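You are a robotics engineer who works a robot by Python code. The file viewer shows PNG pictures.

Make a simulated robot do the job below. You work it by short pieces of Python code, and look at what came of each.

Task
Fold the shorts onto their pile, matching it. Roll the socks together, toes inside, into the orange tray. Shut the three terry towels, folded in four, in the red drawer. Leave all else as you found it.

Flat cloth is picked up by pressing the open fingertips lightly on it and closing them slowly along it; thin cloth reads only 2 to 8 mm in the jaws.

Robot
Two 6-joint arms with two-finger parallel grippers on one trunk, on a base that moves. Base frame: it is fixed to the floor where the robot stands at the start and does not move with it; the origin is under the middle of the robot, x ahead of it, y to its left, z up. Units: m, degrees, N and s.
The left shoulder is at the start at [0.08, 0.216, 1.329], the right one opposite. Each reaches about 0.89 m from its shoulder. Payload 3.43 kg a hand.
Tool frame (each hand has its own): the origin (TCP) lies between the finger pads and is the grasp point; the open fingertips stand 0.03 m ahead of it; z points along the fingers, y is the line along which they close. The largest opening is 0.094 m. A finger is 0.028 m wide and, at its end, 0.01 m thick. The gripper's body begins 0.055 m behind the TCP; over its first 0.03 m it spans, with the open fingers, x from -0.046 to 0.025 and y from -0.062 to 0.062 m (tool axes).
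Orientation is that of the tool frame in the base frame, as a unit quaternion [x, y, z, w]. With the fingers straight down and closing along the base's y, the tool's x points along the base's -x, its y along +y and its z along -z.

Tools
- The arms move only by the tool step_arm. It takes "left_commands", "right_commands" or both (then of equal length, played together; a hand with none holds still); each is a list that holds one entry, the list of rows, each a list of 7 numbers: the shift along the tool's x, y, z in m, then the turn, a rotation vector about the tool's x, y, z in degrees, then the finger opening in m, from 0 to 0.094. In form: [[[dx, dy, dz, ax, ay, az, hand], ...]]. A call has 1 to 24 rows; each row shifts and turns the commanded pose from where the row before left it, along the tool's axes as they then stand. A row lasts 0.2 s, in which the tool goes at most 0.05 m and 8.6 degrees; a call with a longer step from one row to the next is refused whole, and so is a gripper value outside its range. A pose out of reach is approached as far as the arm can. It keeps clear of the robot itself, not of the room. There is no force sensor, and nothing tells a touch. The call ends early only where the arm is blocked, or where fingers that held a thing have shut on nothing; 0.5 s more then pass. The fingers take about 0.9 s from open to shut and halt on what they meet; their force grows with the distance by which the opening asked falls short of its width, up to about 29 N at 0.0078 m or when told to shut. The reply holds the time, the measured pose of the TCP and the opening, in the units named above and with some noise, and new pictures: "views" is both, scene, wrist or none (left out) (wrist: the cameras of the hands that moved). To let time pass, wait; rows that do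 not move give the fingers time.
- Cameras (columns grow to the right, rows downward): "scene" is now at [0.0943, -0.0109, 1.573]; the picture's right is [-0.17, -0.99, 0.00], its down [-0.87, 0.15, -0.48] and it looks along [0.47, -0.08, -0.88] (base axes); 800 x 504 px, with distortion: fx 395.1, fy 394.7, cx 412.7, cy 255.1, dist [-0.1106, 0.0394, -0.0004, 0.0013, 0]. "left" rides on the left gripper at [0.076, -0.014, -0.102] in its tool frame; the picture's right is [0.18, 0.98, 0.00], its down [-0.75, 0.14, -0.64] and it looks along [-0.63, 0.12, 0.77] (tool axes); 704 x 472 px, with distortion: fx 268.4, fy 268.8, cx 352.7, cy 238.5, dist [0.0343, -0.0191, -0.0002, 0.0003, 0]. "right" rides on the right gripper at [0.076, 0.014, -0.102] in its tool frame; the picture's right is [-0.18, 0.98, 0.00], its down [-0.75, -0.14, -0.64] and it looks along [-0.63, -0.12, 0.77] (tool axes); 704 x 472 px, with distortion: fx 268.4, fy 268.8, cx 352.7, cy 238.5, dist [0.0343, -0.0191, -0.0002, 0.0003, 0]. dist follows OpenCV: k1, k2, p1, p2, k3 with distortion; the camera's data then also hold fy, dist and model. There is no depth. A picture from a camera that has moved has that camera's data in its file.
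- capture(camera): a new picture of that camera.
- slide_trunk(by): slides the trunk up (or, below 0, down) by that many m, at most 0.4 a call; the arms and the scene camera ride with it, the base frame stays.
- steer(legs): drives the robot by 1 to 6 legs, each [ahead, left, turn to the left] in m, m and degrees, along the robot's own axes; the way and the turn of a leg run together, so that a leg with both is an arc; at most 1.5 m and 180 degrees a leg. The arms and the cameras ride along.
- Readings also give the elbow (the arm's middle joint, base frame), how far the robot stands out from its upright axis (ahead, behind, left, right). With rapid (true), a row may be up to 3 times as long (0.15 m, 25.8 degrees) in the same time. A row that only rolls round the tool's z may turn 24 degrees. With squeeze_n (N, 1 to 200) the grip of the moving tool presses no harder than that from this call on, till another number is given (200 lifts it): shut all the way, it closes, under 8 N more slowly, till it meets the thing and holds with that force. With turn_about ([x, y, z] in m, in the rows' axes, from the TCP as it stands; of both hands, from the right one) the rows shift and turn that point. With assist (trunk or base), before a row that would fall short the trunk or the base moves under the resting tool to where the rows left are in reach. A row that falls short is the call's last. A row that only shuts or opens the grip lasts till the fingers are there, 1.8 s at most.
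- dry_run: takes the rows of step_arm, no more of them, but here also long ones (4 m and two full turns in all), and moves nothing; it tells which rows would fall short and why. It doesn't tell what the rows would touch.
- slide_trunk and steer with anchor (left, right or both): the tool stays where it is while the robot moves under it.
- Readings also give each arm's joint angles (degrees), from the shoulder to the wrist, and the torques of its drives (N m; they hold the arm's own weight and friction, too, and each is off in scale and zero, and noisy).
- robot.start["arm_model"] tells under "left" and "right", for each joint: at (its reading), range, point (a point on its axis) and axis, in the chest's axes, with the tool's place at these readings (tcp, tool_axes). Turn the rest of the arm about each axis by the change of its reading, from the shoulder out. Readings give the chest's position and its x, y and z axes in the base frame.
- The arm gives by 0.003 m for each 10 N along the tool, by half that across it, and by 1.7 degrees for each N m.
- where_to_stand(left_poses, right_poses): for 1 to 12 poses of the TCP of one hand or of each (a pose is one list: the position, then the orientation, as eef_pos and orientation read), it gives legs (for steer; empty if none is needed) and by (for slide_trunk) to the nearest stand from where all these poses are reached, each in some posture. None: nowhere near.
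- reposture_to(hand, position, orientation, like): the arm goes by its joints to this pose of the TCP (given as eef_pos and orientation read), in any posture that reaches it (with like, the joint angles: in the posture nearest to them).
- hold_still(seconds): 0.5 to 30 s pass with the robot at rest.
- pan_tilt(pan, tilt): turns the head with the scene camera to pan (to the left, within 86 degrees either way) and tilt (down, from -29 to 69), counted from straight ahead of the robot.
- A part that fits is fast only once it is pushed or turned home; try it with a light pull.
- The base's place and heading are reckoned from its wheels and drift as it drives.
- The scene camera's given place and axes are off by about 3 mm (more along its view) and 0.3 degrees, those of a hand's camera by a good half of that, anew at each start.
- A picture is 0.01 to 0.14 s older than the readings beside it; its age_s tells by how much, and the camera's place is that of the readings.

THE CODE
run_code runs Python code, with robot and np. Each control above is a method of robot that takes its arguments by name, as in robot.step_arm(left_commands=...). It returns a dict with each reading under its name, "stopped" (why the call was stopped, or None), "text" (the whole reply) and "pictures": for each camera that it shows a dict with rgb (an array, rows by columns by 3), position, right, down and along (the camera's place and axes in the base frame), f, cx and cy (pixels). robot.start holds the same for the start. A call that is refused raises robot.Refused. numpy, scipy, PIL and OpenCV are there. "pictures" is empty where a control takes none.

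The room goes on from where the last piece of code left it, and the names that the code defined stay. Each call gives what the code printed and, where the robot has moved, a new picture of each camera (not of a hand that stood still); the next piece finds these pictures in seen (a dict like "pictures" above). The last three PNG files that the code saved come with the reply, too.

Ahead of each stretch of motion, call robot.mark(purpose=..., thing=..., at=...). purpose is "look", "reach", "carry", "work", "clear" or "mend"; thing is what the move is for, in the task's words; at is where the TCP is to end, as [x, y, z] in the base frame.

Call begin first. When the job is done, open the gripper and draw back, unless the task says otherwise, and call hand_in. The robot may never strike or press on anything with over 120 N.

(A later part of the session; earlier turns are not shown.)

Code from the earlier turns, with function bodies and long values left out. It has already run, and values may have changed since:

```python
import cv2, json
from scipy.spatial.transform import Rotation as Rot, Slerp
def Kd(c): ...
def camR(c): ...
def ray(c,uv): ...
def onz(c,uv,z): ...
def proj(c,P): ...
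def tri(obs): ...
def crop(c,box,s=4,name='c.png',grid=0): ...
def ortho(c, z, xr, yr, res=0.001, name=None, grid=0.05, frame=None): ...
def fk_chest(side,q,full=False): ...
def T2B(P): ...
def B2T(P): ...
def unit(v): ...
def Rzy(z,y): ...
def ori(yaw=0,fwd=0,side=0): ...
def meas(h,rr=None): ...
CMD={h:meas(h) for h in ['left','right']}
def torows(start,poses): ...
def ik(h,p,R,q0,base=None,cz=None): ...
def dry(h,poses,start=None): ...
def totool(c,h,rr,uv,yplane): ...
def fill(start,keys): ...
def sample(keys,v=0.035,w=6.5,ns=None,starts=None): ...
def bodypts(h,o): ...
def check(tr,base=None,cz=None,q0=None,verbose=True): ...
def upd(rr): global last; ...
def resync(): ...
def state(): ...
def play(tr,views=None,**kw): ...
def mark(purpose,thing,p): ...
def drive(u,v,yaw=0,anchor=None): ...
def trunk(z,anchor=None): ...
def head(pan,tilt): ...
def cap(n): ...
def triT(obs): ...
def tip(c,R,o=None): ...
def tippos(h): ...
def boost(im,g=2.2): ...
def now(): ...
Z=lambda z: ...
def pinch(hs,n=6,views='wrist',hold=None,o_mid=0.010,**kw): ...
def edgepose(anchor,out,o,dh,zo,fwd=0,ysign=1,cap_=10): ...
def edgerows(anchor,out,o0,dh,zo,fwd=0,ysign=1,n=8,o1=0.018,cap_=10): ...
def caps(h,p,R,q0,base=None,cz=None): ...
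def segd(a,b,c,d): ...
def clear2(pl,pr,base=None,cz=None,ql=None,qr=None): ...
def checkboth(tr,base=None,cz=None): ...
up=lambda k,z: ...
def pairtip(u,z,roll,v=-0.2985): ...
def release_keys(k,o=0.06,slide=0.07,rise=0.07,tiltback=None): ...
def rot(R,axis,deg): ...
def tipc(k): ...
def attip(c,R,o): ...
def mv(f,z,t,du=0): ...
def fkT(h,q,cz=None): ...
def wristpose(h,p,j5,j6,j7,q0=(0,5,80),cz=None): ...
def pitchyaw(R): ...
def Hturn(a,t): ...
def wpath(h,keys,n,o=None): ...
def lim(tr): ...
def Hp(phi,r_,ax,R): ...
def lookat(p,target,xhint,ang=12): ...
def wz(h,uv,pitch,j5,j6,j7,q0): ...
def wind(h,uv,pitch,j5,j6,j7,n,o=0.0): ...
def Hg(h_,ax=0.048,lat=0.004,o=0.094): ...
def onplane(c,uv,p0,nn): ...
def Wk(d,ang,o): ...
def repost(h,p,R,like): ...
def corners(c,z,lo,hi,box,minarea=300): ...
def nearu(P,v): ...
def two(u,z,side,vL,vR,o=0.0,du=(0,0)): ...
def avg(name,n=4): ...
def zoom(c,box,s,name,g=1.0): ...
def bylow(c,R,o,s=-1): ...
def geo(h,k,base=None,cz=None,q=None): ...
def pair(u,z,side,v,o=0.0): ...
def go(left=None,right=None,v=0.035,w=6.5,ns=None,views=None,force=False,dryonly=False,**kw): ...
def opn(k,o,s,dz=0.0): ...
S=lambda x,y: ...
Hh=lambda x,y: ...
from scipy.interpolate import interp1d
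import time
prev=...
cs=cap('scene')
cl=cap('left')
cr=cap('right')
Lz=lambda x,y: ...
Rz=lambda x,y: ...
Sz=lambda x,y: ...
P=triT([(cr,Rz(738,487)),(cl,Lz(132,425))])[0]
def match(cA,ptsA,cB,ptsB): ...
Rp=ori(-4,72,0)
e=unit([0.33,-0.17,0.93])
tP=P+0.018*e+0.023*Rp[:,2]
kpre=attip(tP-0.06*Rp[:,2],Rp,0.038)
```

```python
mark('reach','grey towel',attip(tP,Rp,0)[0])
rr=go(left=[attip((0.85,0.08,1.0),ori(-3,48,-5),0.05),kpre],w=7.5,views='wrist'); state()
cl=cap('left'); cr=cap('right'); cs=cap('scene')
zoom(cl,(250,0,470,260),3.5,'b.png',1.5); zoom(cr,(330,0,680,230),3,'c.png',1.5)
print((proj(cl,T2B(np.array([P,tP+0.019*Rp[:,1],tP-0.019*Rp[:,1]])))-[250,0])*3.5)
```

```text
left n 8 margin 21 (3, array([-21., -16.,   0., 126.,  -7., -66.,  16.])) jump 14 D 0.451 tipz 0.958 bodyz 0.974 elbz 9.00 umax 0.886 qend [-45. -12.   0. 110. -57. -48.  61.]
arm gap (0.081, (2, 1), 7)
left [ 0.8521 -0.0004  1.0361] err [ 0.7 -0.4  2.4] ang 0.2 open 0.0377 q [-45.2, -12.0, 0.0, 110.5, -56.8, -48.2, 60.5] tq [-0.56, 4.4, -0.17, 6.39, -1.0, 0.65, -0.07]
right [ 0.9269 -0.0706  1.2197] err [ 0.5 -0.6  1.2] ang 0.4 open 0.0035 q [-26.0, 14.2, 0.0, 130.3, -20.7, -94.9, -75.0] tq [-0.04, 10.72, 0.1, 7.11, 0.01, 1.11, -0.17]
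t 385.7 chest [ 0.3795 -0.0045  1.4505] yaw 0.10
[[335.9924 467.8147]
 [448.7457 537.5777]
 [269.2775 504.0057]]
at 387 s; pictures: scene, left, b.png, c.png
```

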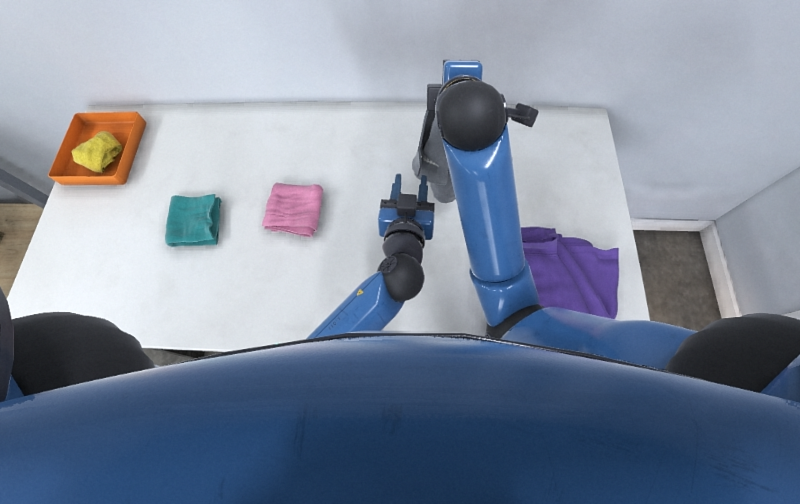

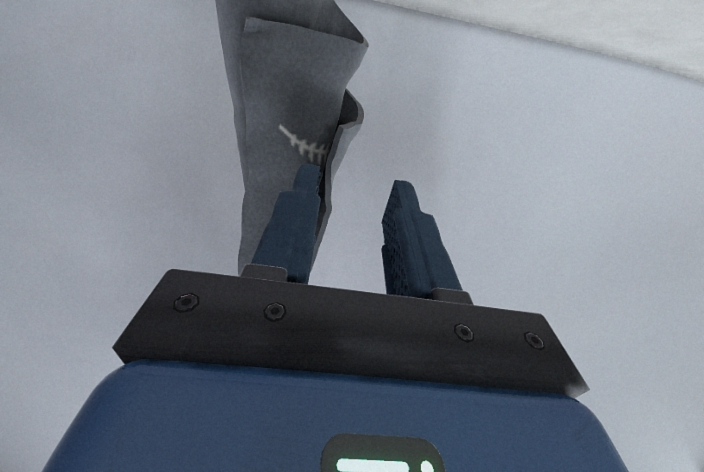

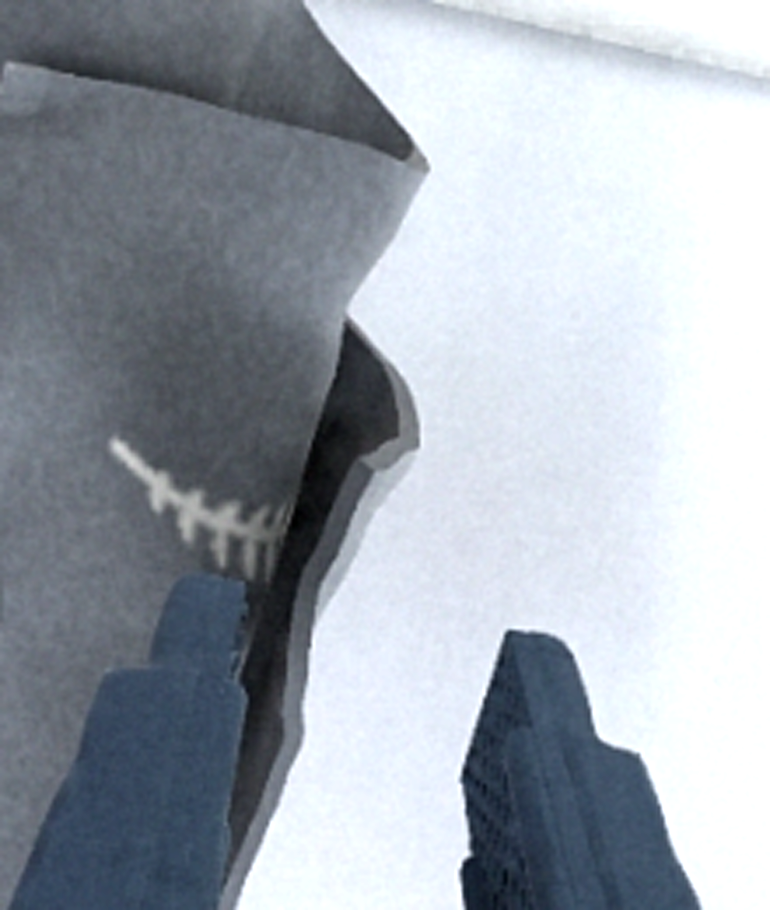

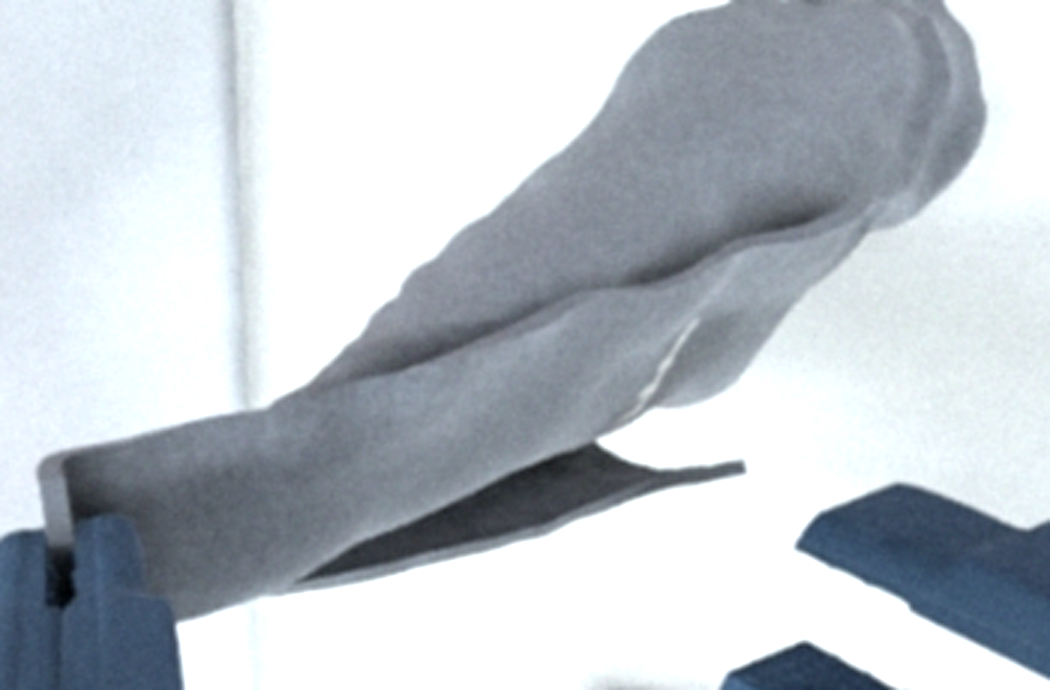

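```python
Lz=lambda x,y:(250+x/3.5,y/3.5)
r=triT([(cr,Rz(745,467)),(cl,Lz(368,462))]); print(r); P=r[0]
match(cl,[Lz(*p) for p in [(345,510),(322,565),(302,620),(292,720)]],cr,[Rz(*p) for p in [(745,467),(670,483),(610,505),(540,535),(450,556),(350,578),(270,593)]])
print(tippos('left'))
```

```text
(array([ 0.9103, -0.0106,  0.9923]), [0.0047, 0.0047])
33 (array([ 0.9277, -0.0093,  1.0038]), [0.0, 0.0])
40 (array([ 0.9277, -0.0121,  1.015 ]), [0.0, 0.0])
49 (array([ 0.9285, -0.0145,  1.0266]), [0.0, 0.0])
74 (array([ 0.9355, -0.0136,  1.0499]), [0.0001, 0.0001])
[ 0.8762 -0.0021  1.0136]
at 387 s; pictures: none, as the robot has not moved
```

```python
tP=np.array([0.945,-0.0065,1.002])
rr=go(left=[attip(tP,Rp,0.033)],v=0.02)
rr=pinch(['left'],n=2,views='wrist'); state()
cl=cap('left'); cr=cap('right'); cs=cap('scene')
zoom(cl,(250,0,470,260),3.5,'b.png',1.5); zoom(cr,(330,0,680,230),3,'c.png',1.5)
```

```text
left n 4 margin 40 (0, array([-43., -10.,   0., 107., -56., -46.,  60.])) jump 3 D 0.502 tipz 0.989 bodyz 0.952 elbz 9.00 umax 0.951 qend [-38.  -4.   0.  98. -55. -40.  59.]
arm gap (0.086, (2, 1), 0)
left [ 0.918  -0.0043  1.0133] err [1.5 0.2 2.2] ang 0.2 open 0.0032 q [-37.6, -3.7, 0.0, 98.5, -54.6, -40.0, 58.7] tq [-0.96, 7.65, -0.51, 6.17, -0.96, 0.62, -0.04]
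right [ 0.927  -0.0705  1.2196] err [ 0.6 -0.5  1.1] ang 0.4 open 0.0035 q [-26.0, 14.2, 0.0, 130.3, -20.7, -94.9, -75.0] tq [-0.43, 10.95, 0.3, 6.38, -0.03, 1.06, -0.21]
t 396.5 chest [ 0.3796 -0.0045  1.4505] yaw 0.10
at 397 s; pictures: scene, left, b.png, c.png
```

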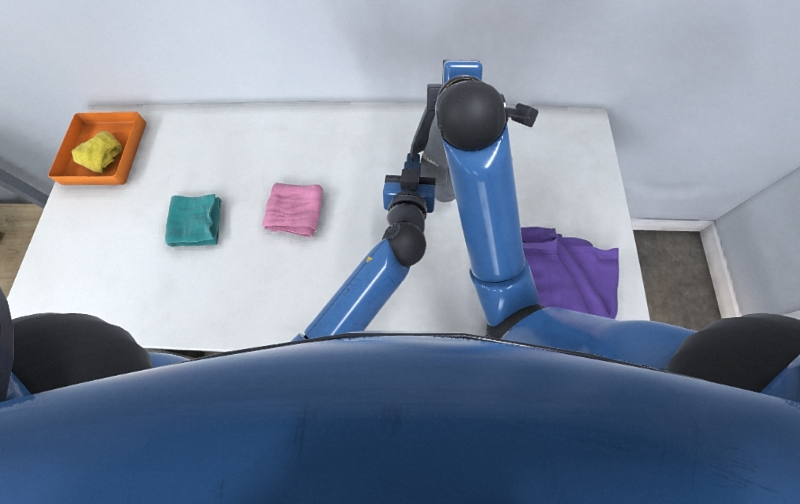

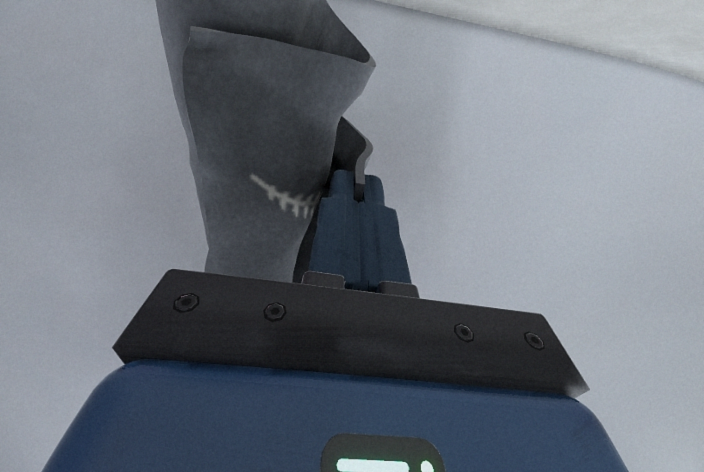

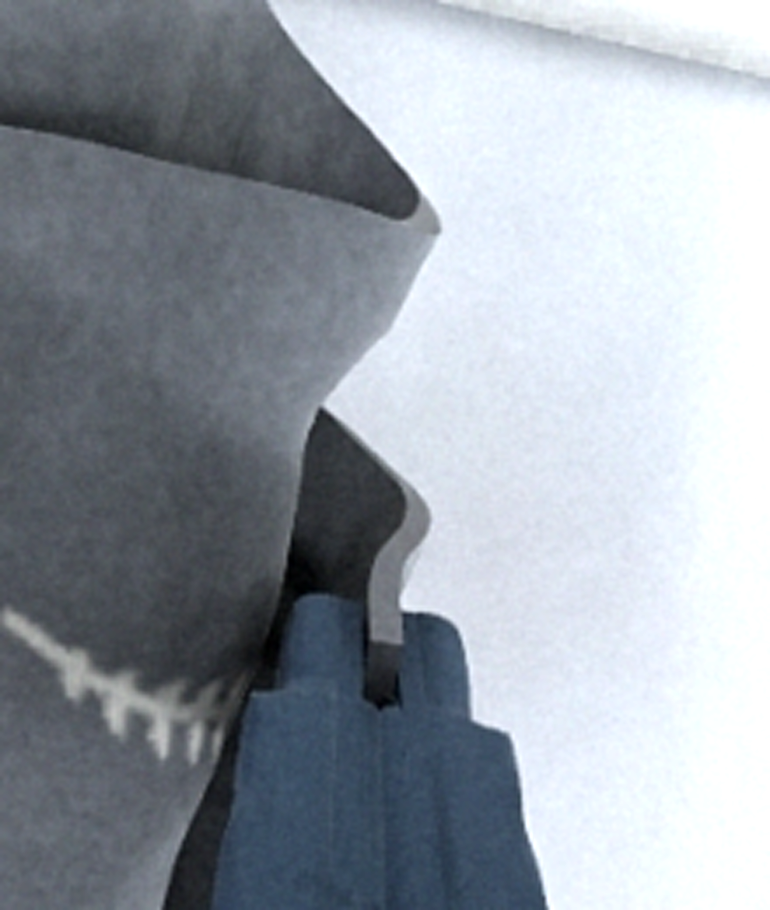

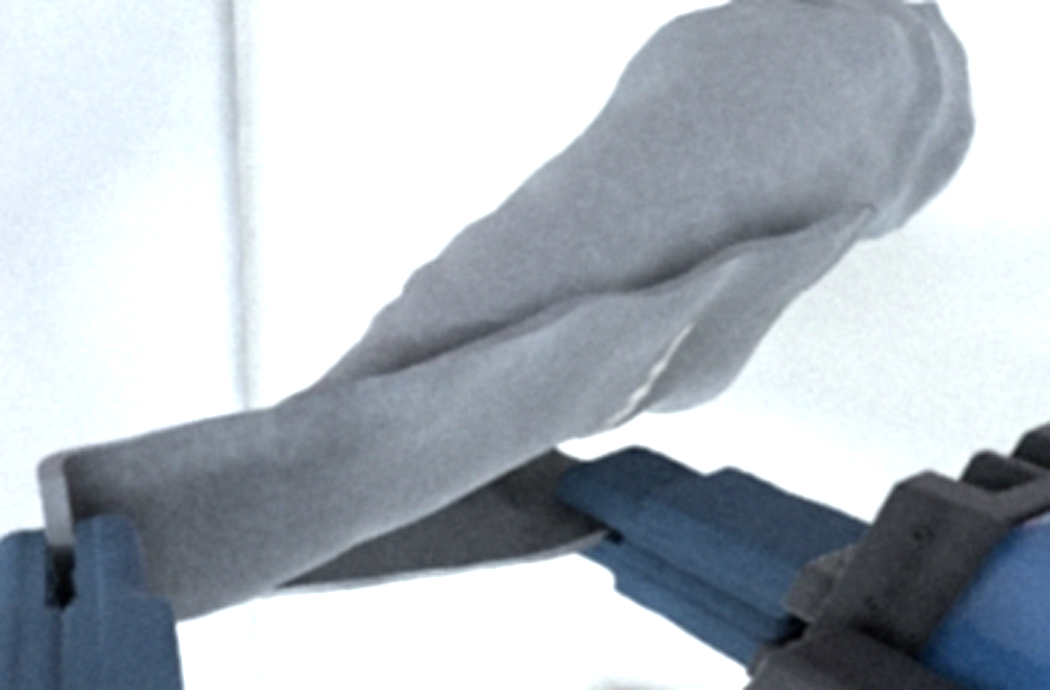

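```python
def slerp(Ra,Rb,t): return Slerp([0,1],Rot.from_matrix([Ra,Rb]))(t).as_matrix()
tl=tipc(CMD['left']); trr=tipc(CMD['right']); print(tl,trr,np.linalg.norm(tl-trr))
RL1=ori(-90,4,45); RR1=ori(90,-12,-45)
c0=(tl+trr)/2; c1=np.array([0.87,0.03,1.10]); a0=np.arctan2(trr[2]-tl[2],tl[1]-trr[1])
kl=[];kr=[]
for t in (0.25,0.5,0.75,1.0):
    a=a0*(1-t); c=c0+(c1-c0)*t; d=0.205*np.array([0,np.cos(a),-np.sin(a)])
    kl.append(attip(c+d/2,slerp(CMD['left'][1],RL1,t),0.0)); kr.append(attip(c-d/2,slerp(CMD['right'][1],RR1,t),0.0))
mark('work','grey towel',c1)
rr=go(left=kl,right=kr,views='both'); state()
```

```text
[ 0.945  -0.0065  1.0018] [ 0.95 -0.07  1.2 ] 0.20818378899424395
left n 14 margin 9 (13, array([-16.,  -7.,   0., 138.,  -8., -86., -76.])) jump 13 D 0.486 tipz 0.992 bodyz 0.957 elbz 9.00 umax 0.946 qend [-16.  -7.   0. 138.  -8. -86. -76.]
right n 14 margin 14 (6, array([-29.,   7.,   0., 133., -25., -96., -77.])) jump 2 D 0.358 tipz 1.090 bodyz 1.106 elbz 1.09 umax 0.950 qend [-37.  -0.   0. 130. -33. -94. -71.]
arm gap (0.087, (4, 4), 13)
left [0.8492 0.1341 1.1228] err [0.4 0.1 1.6] ang 0.4 open 0.0032 q [-15.7, -7.4, 0.0, 138.4, -8.3, -86.1, -75.7] tq [-0.89, 4.61, -0.31, 5.57, -0.35, 0.87, -0.07]
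right [ 0.849  -0.0678  1.1216] err [0.2 0.3 0.9] ang 0.3 open 0.0035 q [-36.7, -0.1, 0.0, 129.9, -33.1, -94.3, -71.2] tq [0.18, 7.18, 0.17, 7.45, -0.17, 0.65, -0.19]
t 399.8 chest [ 0.3795 -0.0043  1.4505] yaw 0.10
at 400 s; pictures: scene, right, left
```

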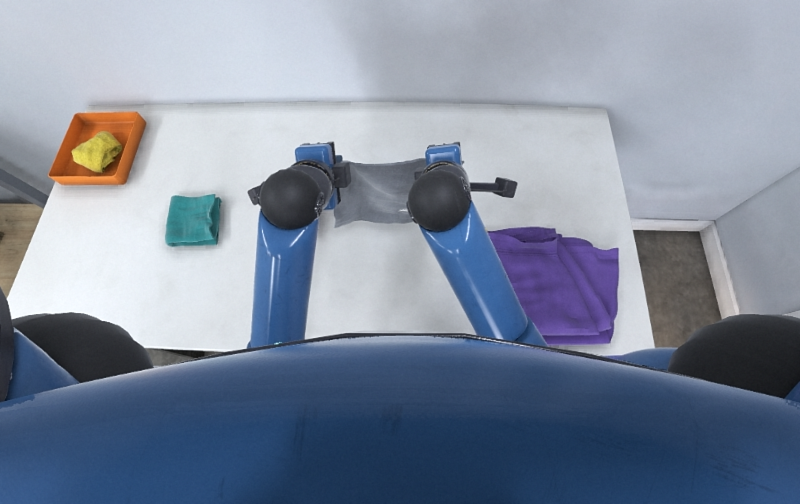

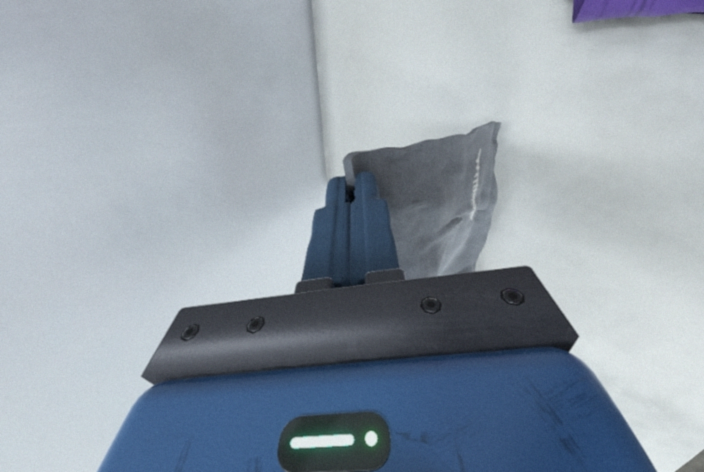

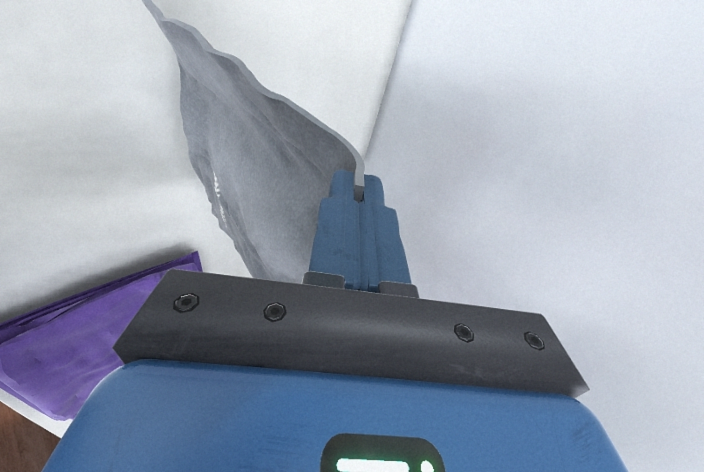

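```python
time.sleep(2.0)
cl=cap('left'); cr=cap('right'); cs=cap('scene')
zoom(cs,(290,130,470,245),6,'a.png',1.3); zoom(cr,(330,100,530,290),4,'b.png',1.4); zoom(cl,(120,0,400,290),3,'c.png',1.3)
```

```text
at 402 s; pictures: a.png, b.png, c.png
```

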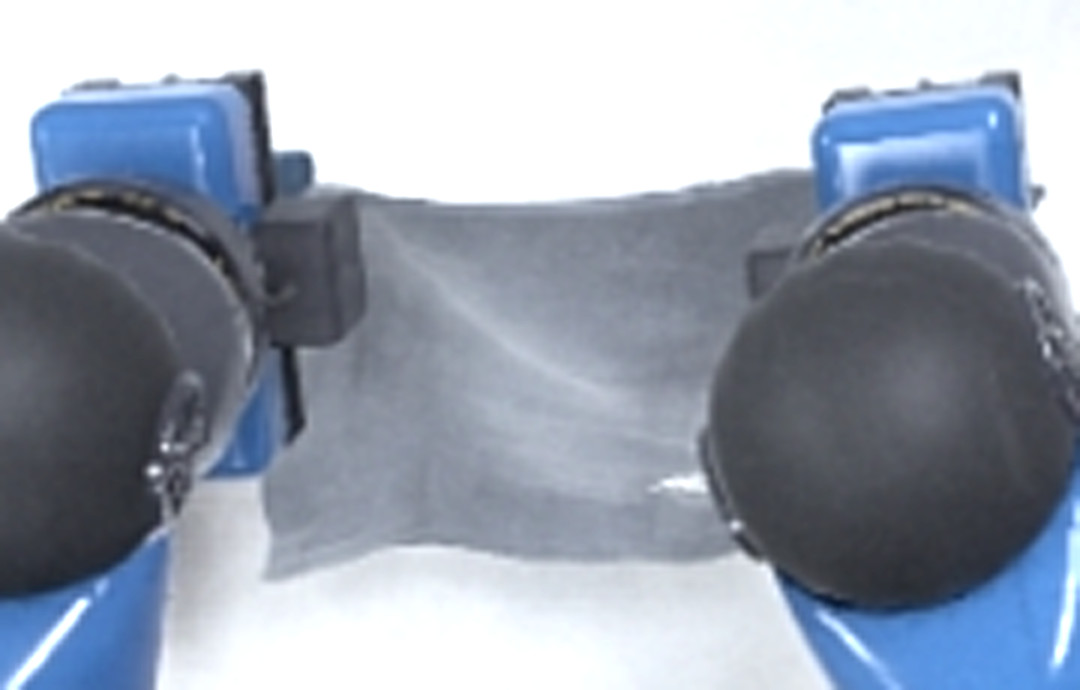

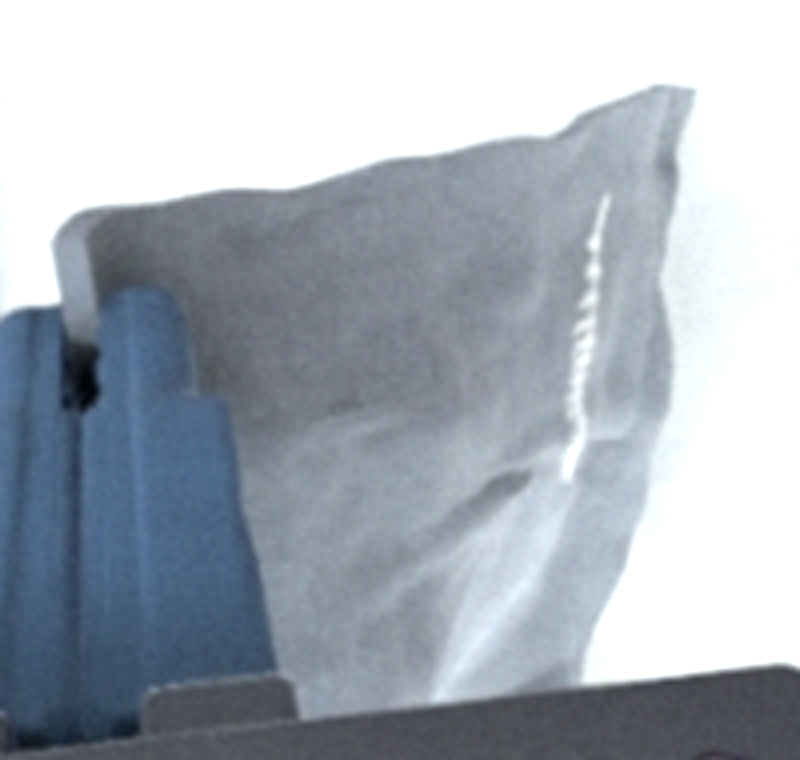

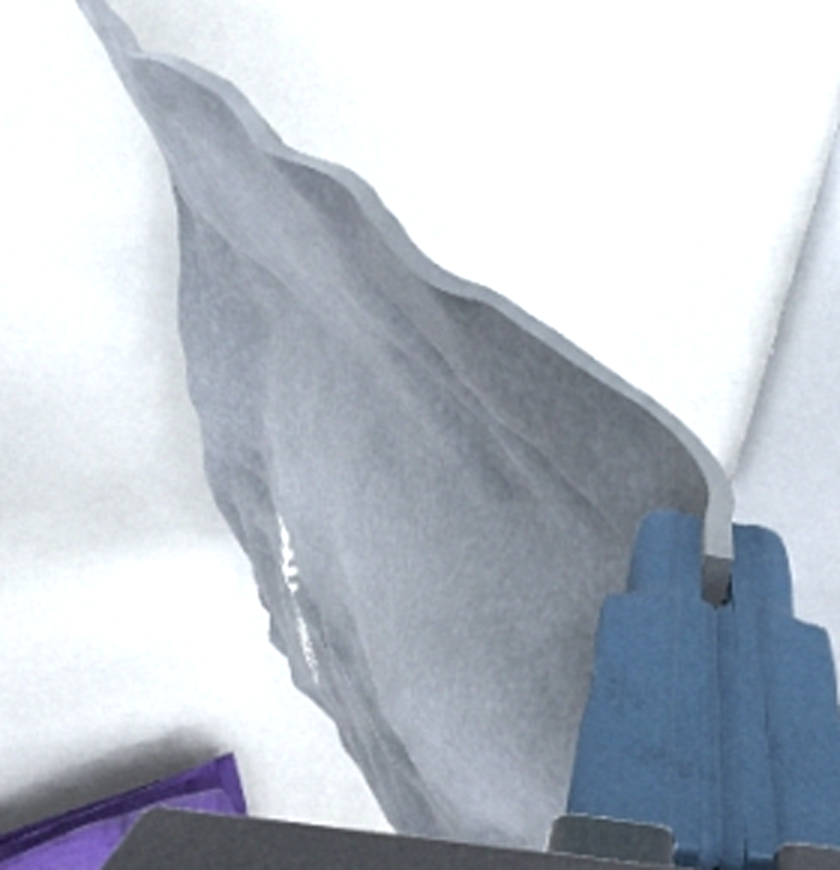

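```python
def pairg(u,z,side,v,W,o=0.0,fl=3,fr=-10,du=(0,0),dz=(0,0)):
    return attip((u+du[0],v+W,z+dz[0]),ori(-90,fl,side),o),attip((u+du[1],v-W,z+dz[1]),ori(90,fr,-side),o)
vc=0.035
ks=[pairg(0.868,1.05,42,vc,0.109),pairg(0.905,1.018,36,vc,0.110),pairg(0.958,0.975,26,vc,0.110),pairg(1.02,0.92,15,vc,0.110)]
mark('work','grey towel',(1.01,vc,0.95))
rr=go(left=[k[0] for k in ks],right=[k[1] for k in ks],v=0.025,views='both'); state()
cs=avg('scene'); cl=avg('left'); cr=avg('right')
ortho(cs,0.803,(0.78,1.12),(-0.2,0.3),0.0006,'o.png',0.05,frame=T2B)
```

```text
left n 11 margin 12 (0, array([-14.,  -9.,   0., 135.,  -7., -83., -77.])) jump 9 D 0.588 tipz 0.917 bodyz 0.985 elbz 1.09 umax 1.058 qend [ -6.  25.   0.  74.   1. -83. -83.]
right n 11 margin 20 (0, array([-36.,  -2.,   0., 127., -31., -91., -69.])) jump 10 D 0.614 tipz 0.915 bodyz 0.977 elbz 1.09 umax 1.058 qend [-20.  30.   0.  65. -14. -84. -71.]
arm gap (0.095, (4, 4), 0)
left [1.0126 0.1463 0.9512] err [ 0.4 -0.3  2.3] ang 0.5 open 0.0032 q [-6.4, 24.5, 0.0, 74.4, 1.5, -83.4, -83.2] tq [-0.9, 14.46, -0.16, 6.45, -0.54, 0.34, -0.07]
right [ 1.0128 -0.07    0.9502] err [ 0.6 -0.   1.7] ang 0.2 open 0.0035 q [-20.1, 30.0, 0.0, 64.9, -14.5, -84.0, -70.8] tq [-0.02, 16.67, 0.02, 8.56, -0.25, 0.14, -0.14]
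t 404.8 chest [ 0.3789 -0.0044  1.4505] yaw 0.10
at 405 s; pictures: scene, right, left, o.png
```

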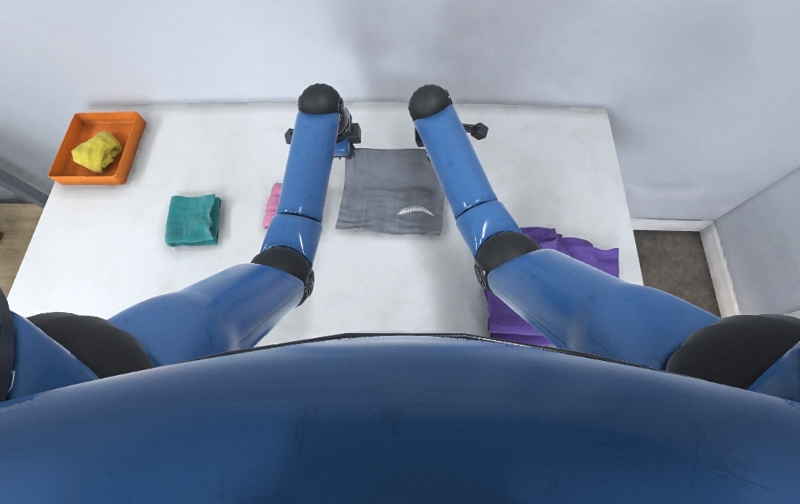

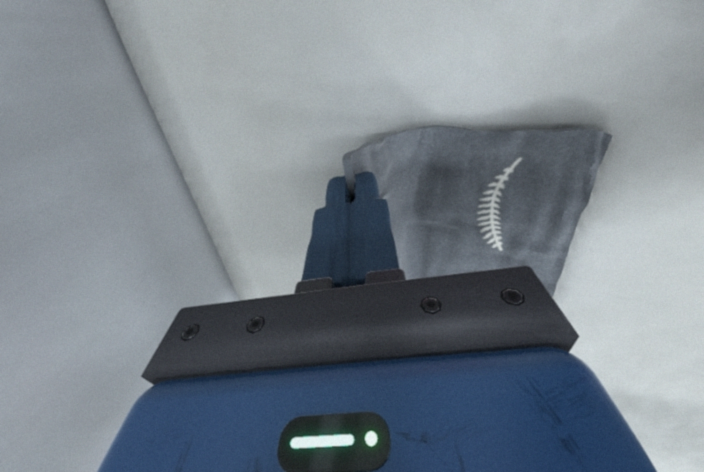

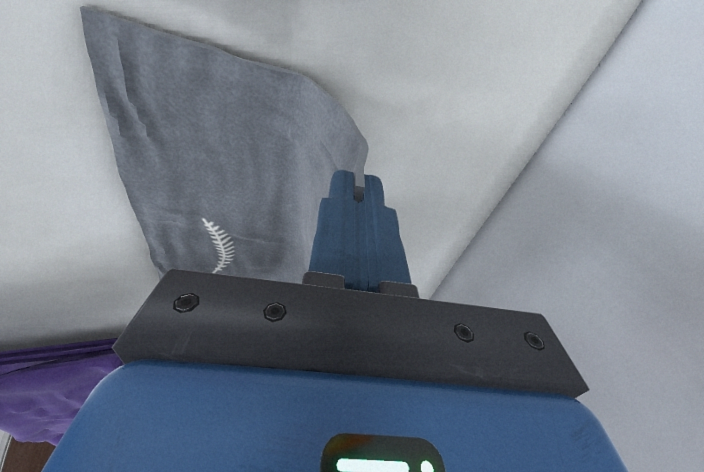

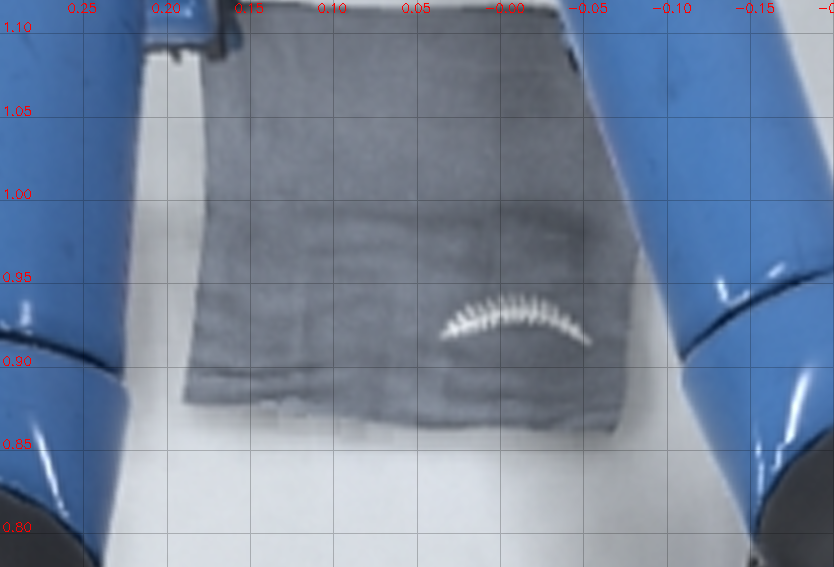

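```python
print(B2T(onz(cr,(611,134),0.802)),B2T(onz(cl,(81,6),0.802)))
ks=[]
for u,z,s,t in [(0.985,0.915,15,0.2),(0.94,0.895,20,0.5),(0.908,0.86,28,0.8),(0.892,0.83,35,1),(0.888,0.816,38,1)]:
    ks.append(pairg(u,z,s,0.035+0.028*t,0.1095,fl=0,fr=-8,du=(0.008*t,-0.008*t)))
mark('work','grey towel',(0.87,0.063,0.84))
rr=go(left=[k[0] for k in ks],right=[k[1] for k in ks],v=[0.025,0.025,0.025,0.02,0.012],views='both'); state()
cs=avg('scene'); cl=avg('left'); cr=avg('right')
ortho(cs,0.803,(0.78,1.12),(-0.2,0.3),0.0006,'o.png',0.05,frame=T2B)
```

```text
[ 0.8588 -0.0694  0.802 ] [0.8762 0.1879 0.802 ]
left n 10 margin 30 (1, array([ -8.,  17.,   0.,  83.,  -2., -85., -83.])) jump 7 D 0.573 tipz 0.810 bodyz 0.845 elbz 1.09 umax 1.037 qend [ -8.  -8.   0.  89.  -7. -44. -79.]
right n 10 margin 29 (1, array([-22.,  22.,   0.,  76., -13., -86., -70.])) jump 6 D 0.597 tipz 0.808 bodyz 0.838 elbz 1.09 umax 1.035 qend [-36.  -1.   0.  81. -33. -56. -44.]
arm gap (0.093, (2, 2), 1)
left [0.8784 0.1716 0.8412] err [ 0.9 -0.9  1.6] ang 0.4 open 0.0032 q [-7.8, -7.8, 0.0, 89.3, -6.5, -43.7, -79.0] tq [-1.49, 5.42, -0.37, 6.28, -0.48, 0.82, -0.04]
right [ 0.8627 -0.0424  0.8409] err [1.2 0.8 1.5] ang 0.3 open 0.0035 q [-35.7, -0.5, 0.0, 81.4, -32.8, -56.6, -44.1] tq [-0.64, 6.82, -0.09, 7.47, -0.25, 0.52, -0.05]
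t 407.7 chest [ 0.3794 -0.0044  1.4505] yaw 0.10
at 408 s; pictures: scene, right, left, o.png
```

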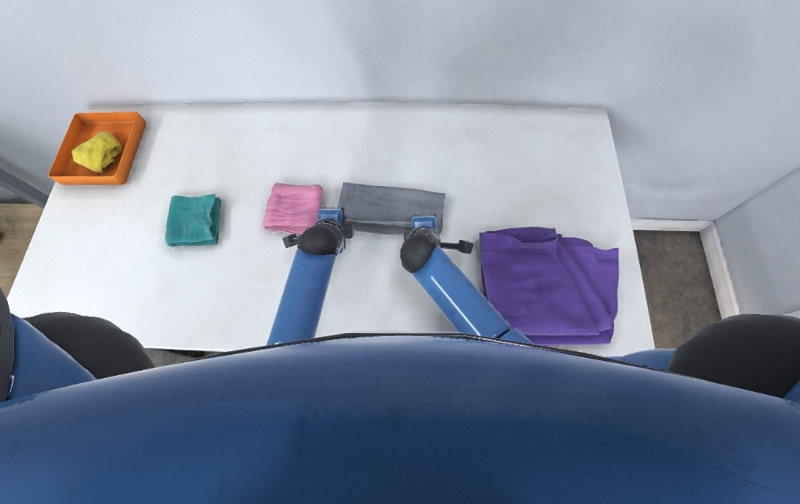

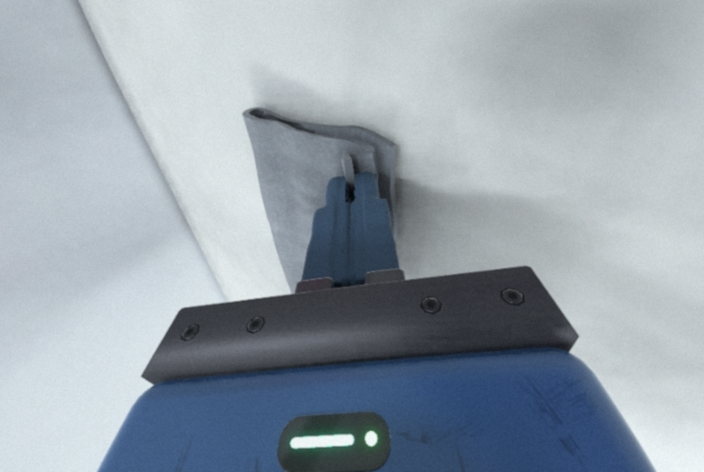

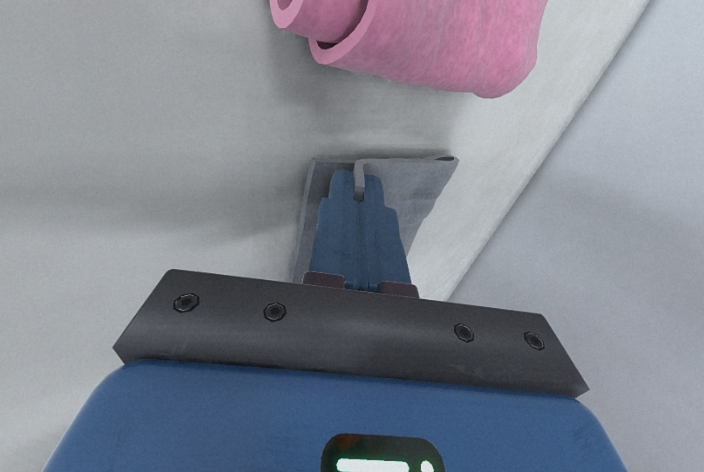

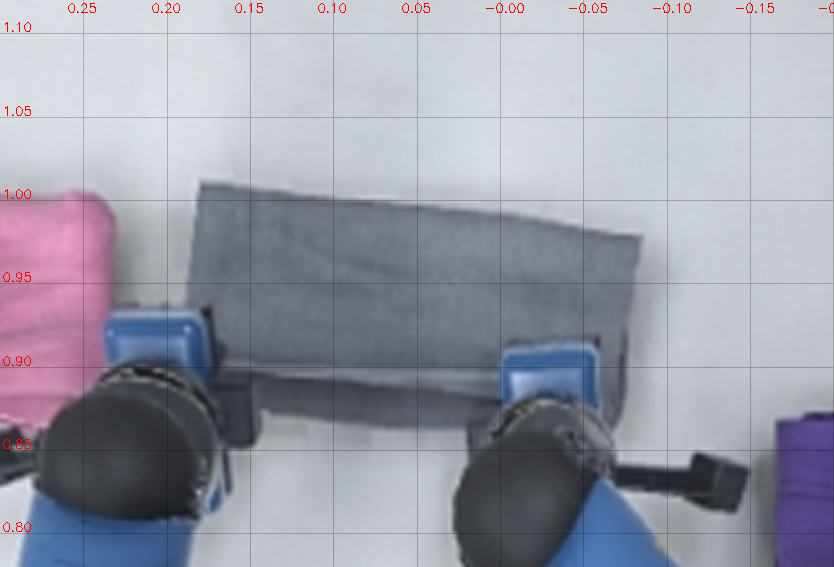

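```python
zoom(cr,(230,90,430,230),5,'b.png',1.2); zoom(cl,(270,130,480,270),5,'c.png',1.2)
```

```text
at 408 s; pictures: b.png, c.png
```

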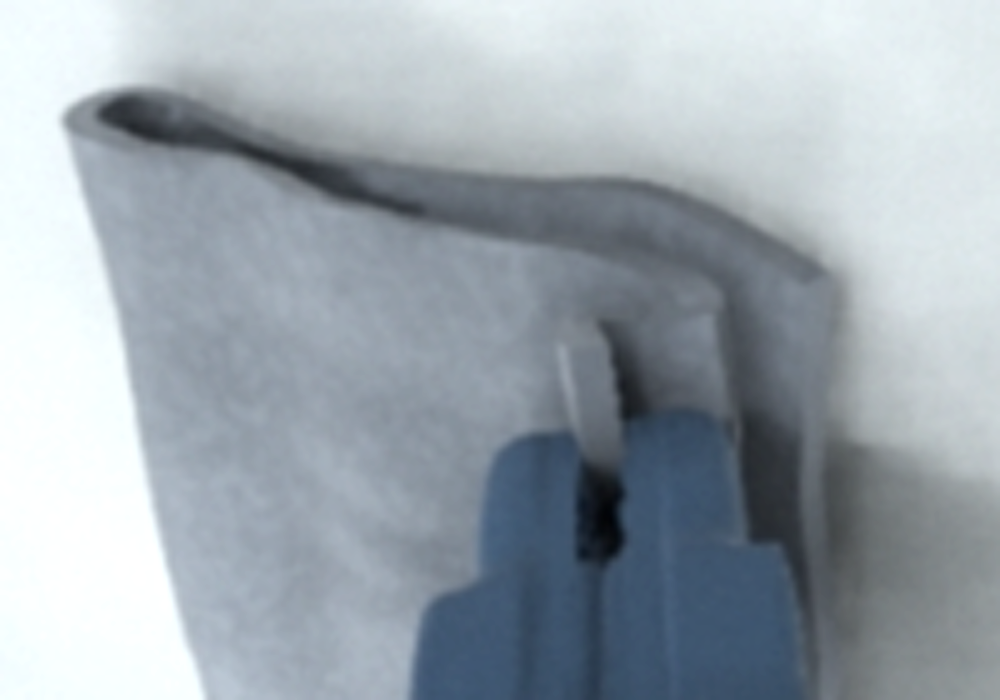

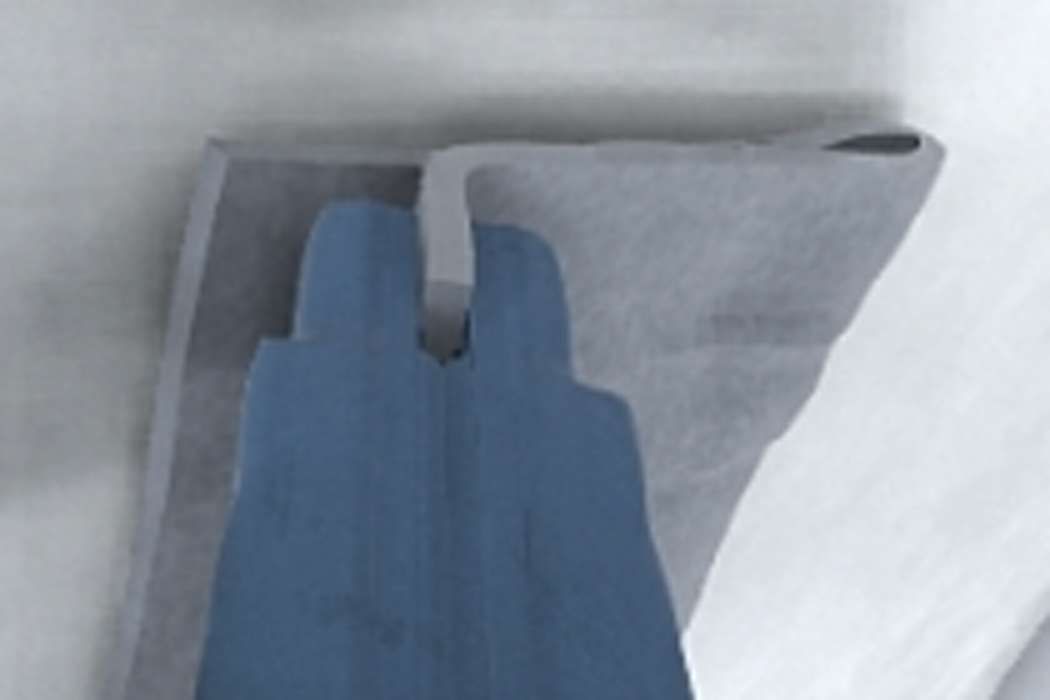

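```python
def byfinger(c,R,o,s): return (np.array(c,float)-0.03*R[:,2]-s*R[:,1]*(o/2),R,o)   # c = inner face of the tip of the finger on side s
fL=tipc(CMD['left'])+CMD['left'][1][:,1]*0.002; fR=tipc(CMD['right'])-CMD['right'][1][:,1]*0.002
kl=[];kr=[]
for s,o,du,dz in [(28,0.014,0,0.002),(10,0.045,-0.001,0.003),(3,0.05,-0.018,0.003),(0,0.05,-0.030,0.010),(0,0.05,-0.033,0.045)]:
    kl.append(byfinger(fL+np.array([du*0.6,0,dz+0.002]),ori(-90,0,s),o,1)); kr.append(byfinger(fR+np.array([du,-0.004*(du<-0.01),dz]),ori(90,-4,-s),o,-1))
mark('clear','grey towel',(kl[-1][0]+kr[-1][0])/2)
rr=go(left=kl,right=kr,ns=[2,3,2,1.5,1.5],views='both'); state()
cs=avg('scene'); cl=avg('left'); cr=avg('right')
ortho(cs,0.803,(0.78,1.12),(-0.2,0.3),0.0006,'o.png',0.05,frame=T2B)
```

```text
left n 10 margin 18 (9, array([ -6.,   6.,   0.,  91.,   0., -97., -84.])) jump 8 D 0.557 tipz 0.810 bodyz 0.855 elbz 1.09 umax 0.921 qend [ -6.   6.   0.  91.   0. -97. -84.]
right n 10 margin 17 (9, array([-27.,   8.,   0.,  88.,  -4., -98., -63.])) jump 7 D 0.572 tipz 0.807 bodyz 0.848 elbz 1.09 umax 0.905 qend [-27.   8.   0.  88.  -4. -98. -63.]
arm gap (0.103, (4, 4), 0)
left [0.8539 0.1722 0.8952] err [ 1.2 -0.3  1. ] ang 0.4 open 0.0508 q [-5.9, 6.3, 0.0, 91.5, -0.1, -97.5, -84.0] tq [-1.23, 10.22, -0.37, 5.29, -0.36, 0.05, -0.06]
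right [ 0.8249 -0.0476  0.8931] err [1.3 0.6 1. ] ang 0.3 open 0.0505 q [-26.8, 8.4, 0.0, 88.4, -3.5, -98.5, -63.1] tq [-0.22, 10.19, 0.02, 7.56, 0.25, -0.04, -0.06]
t 410.3 chest [ 0.3798 -0.0043  1.4504] yaw 0.10
at 410 s; pictures: scene, right, left, o.png
```

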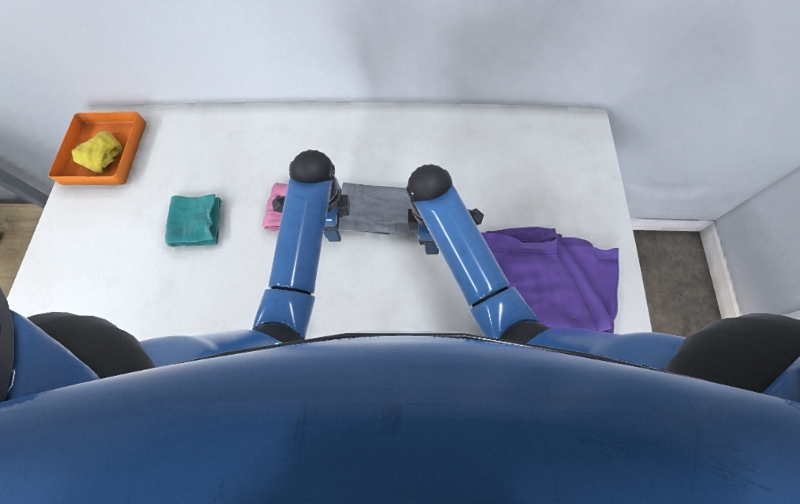

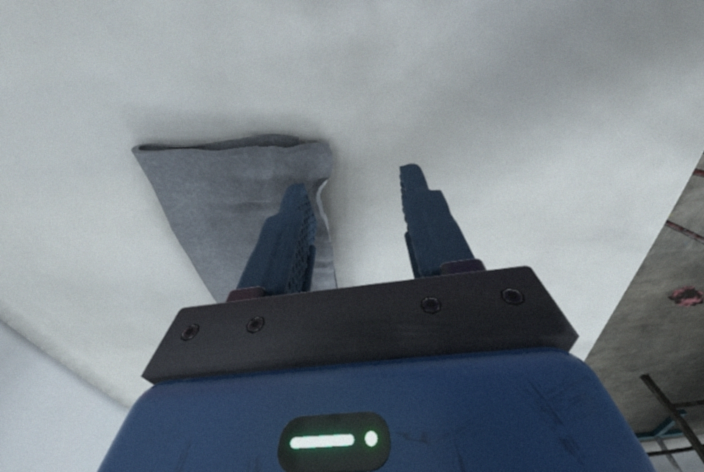

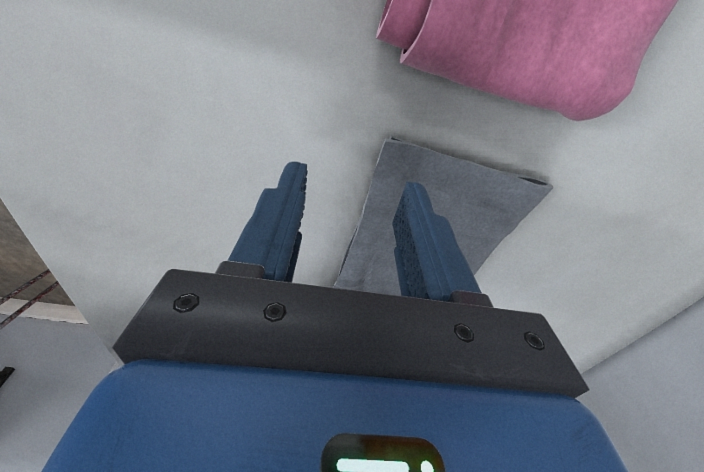

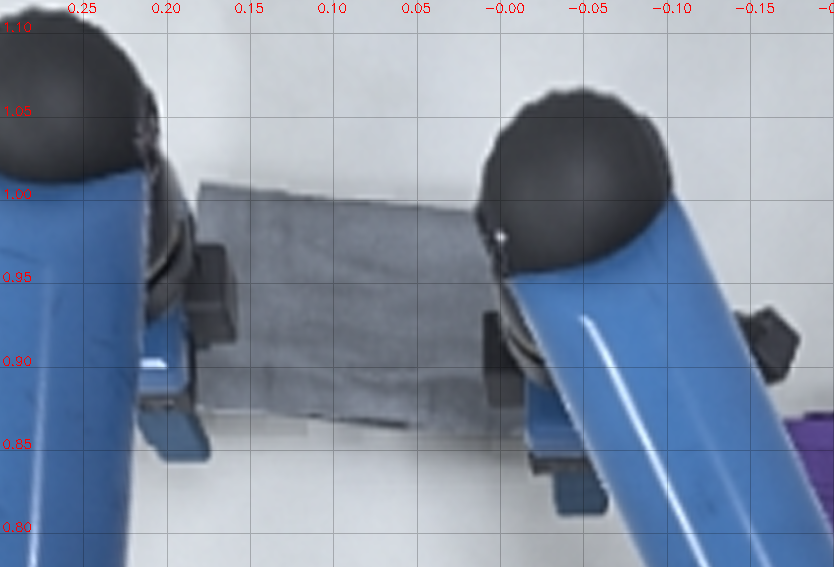

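```python
mark('reach','grey towel',(0.915,-0.078,0.89))
rr=go(left=[attip((0.86,0.26,0.91),ori(-55,5,0),0.055),attip((0.88,0.38,0.93),ori(-20,10,0),0.06)],right=[attip((0.86,-0.065,0.872),ori(45,2,0),0.055),attip((0.917,-0.079,0.862),ori(-6,0,0),0.06)],w=8,views='both'); state()
cs=avg('scene'); cr=avg('right')
ortho(cs,0.803,(0.78,1.12),(-0.2,0.3),0.0006,'o.png',0.05,frame=T2B)
ortho(cr,0.805,(0.80,1.04),(-0.15,0.2),0.0005,'o2.png',0.05,frame=T2B)
```

```text
left n 13 margin 12 (5, array([   9.,    7.,    0.,   99.,    5., -103.,  -64.])) jump 3 D 0.522 tipz 0.873 bodyz 0.958 elbz 1.09 umax 0.933 qend [  25.   12.    0.   95.    7. -100.  -44.]
right n 13 margin 17 (0, array([-26.,   8.,   0.,  89.,  -3., -98., -57.])) jump 7 D 0.594 tipz 0.862 bodyz 0.947 elbz 1.10 umax 0.972 qend [-17.  20.   0.  72.  -0. -92.  23.]
arm gap (0.131, (4, 4), 0)
left [0.8753 0.3823 0.9607] err [0.2 0.5 1.2] ang 0.5 open 0.0597 q [25.5, 11.8, 0.0, 95.6, 7.7, -100.1, -43.7] tq [-1.56, 10.65, -0.22, 5.97, -0.23, 0.03, -0.12]
right [ 0.9176 -0.0785  0.8926] err [0.6 0.5 0.6] ang 0.3 open 0.0595 q [-17.0, 20.2, 0.0, 71.9, -0.1, -92.1, 23.5] tq [0.28, 14.29, 0.34, 7.65, 0.32, 0.09, -0.15]
t 413.5 chest [ 0.3794 -0.0044  1.4505] yaw 0.10
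at 413 s; pictures: scene, right, left, o.png, o2.png
```

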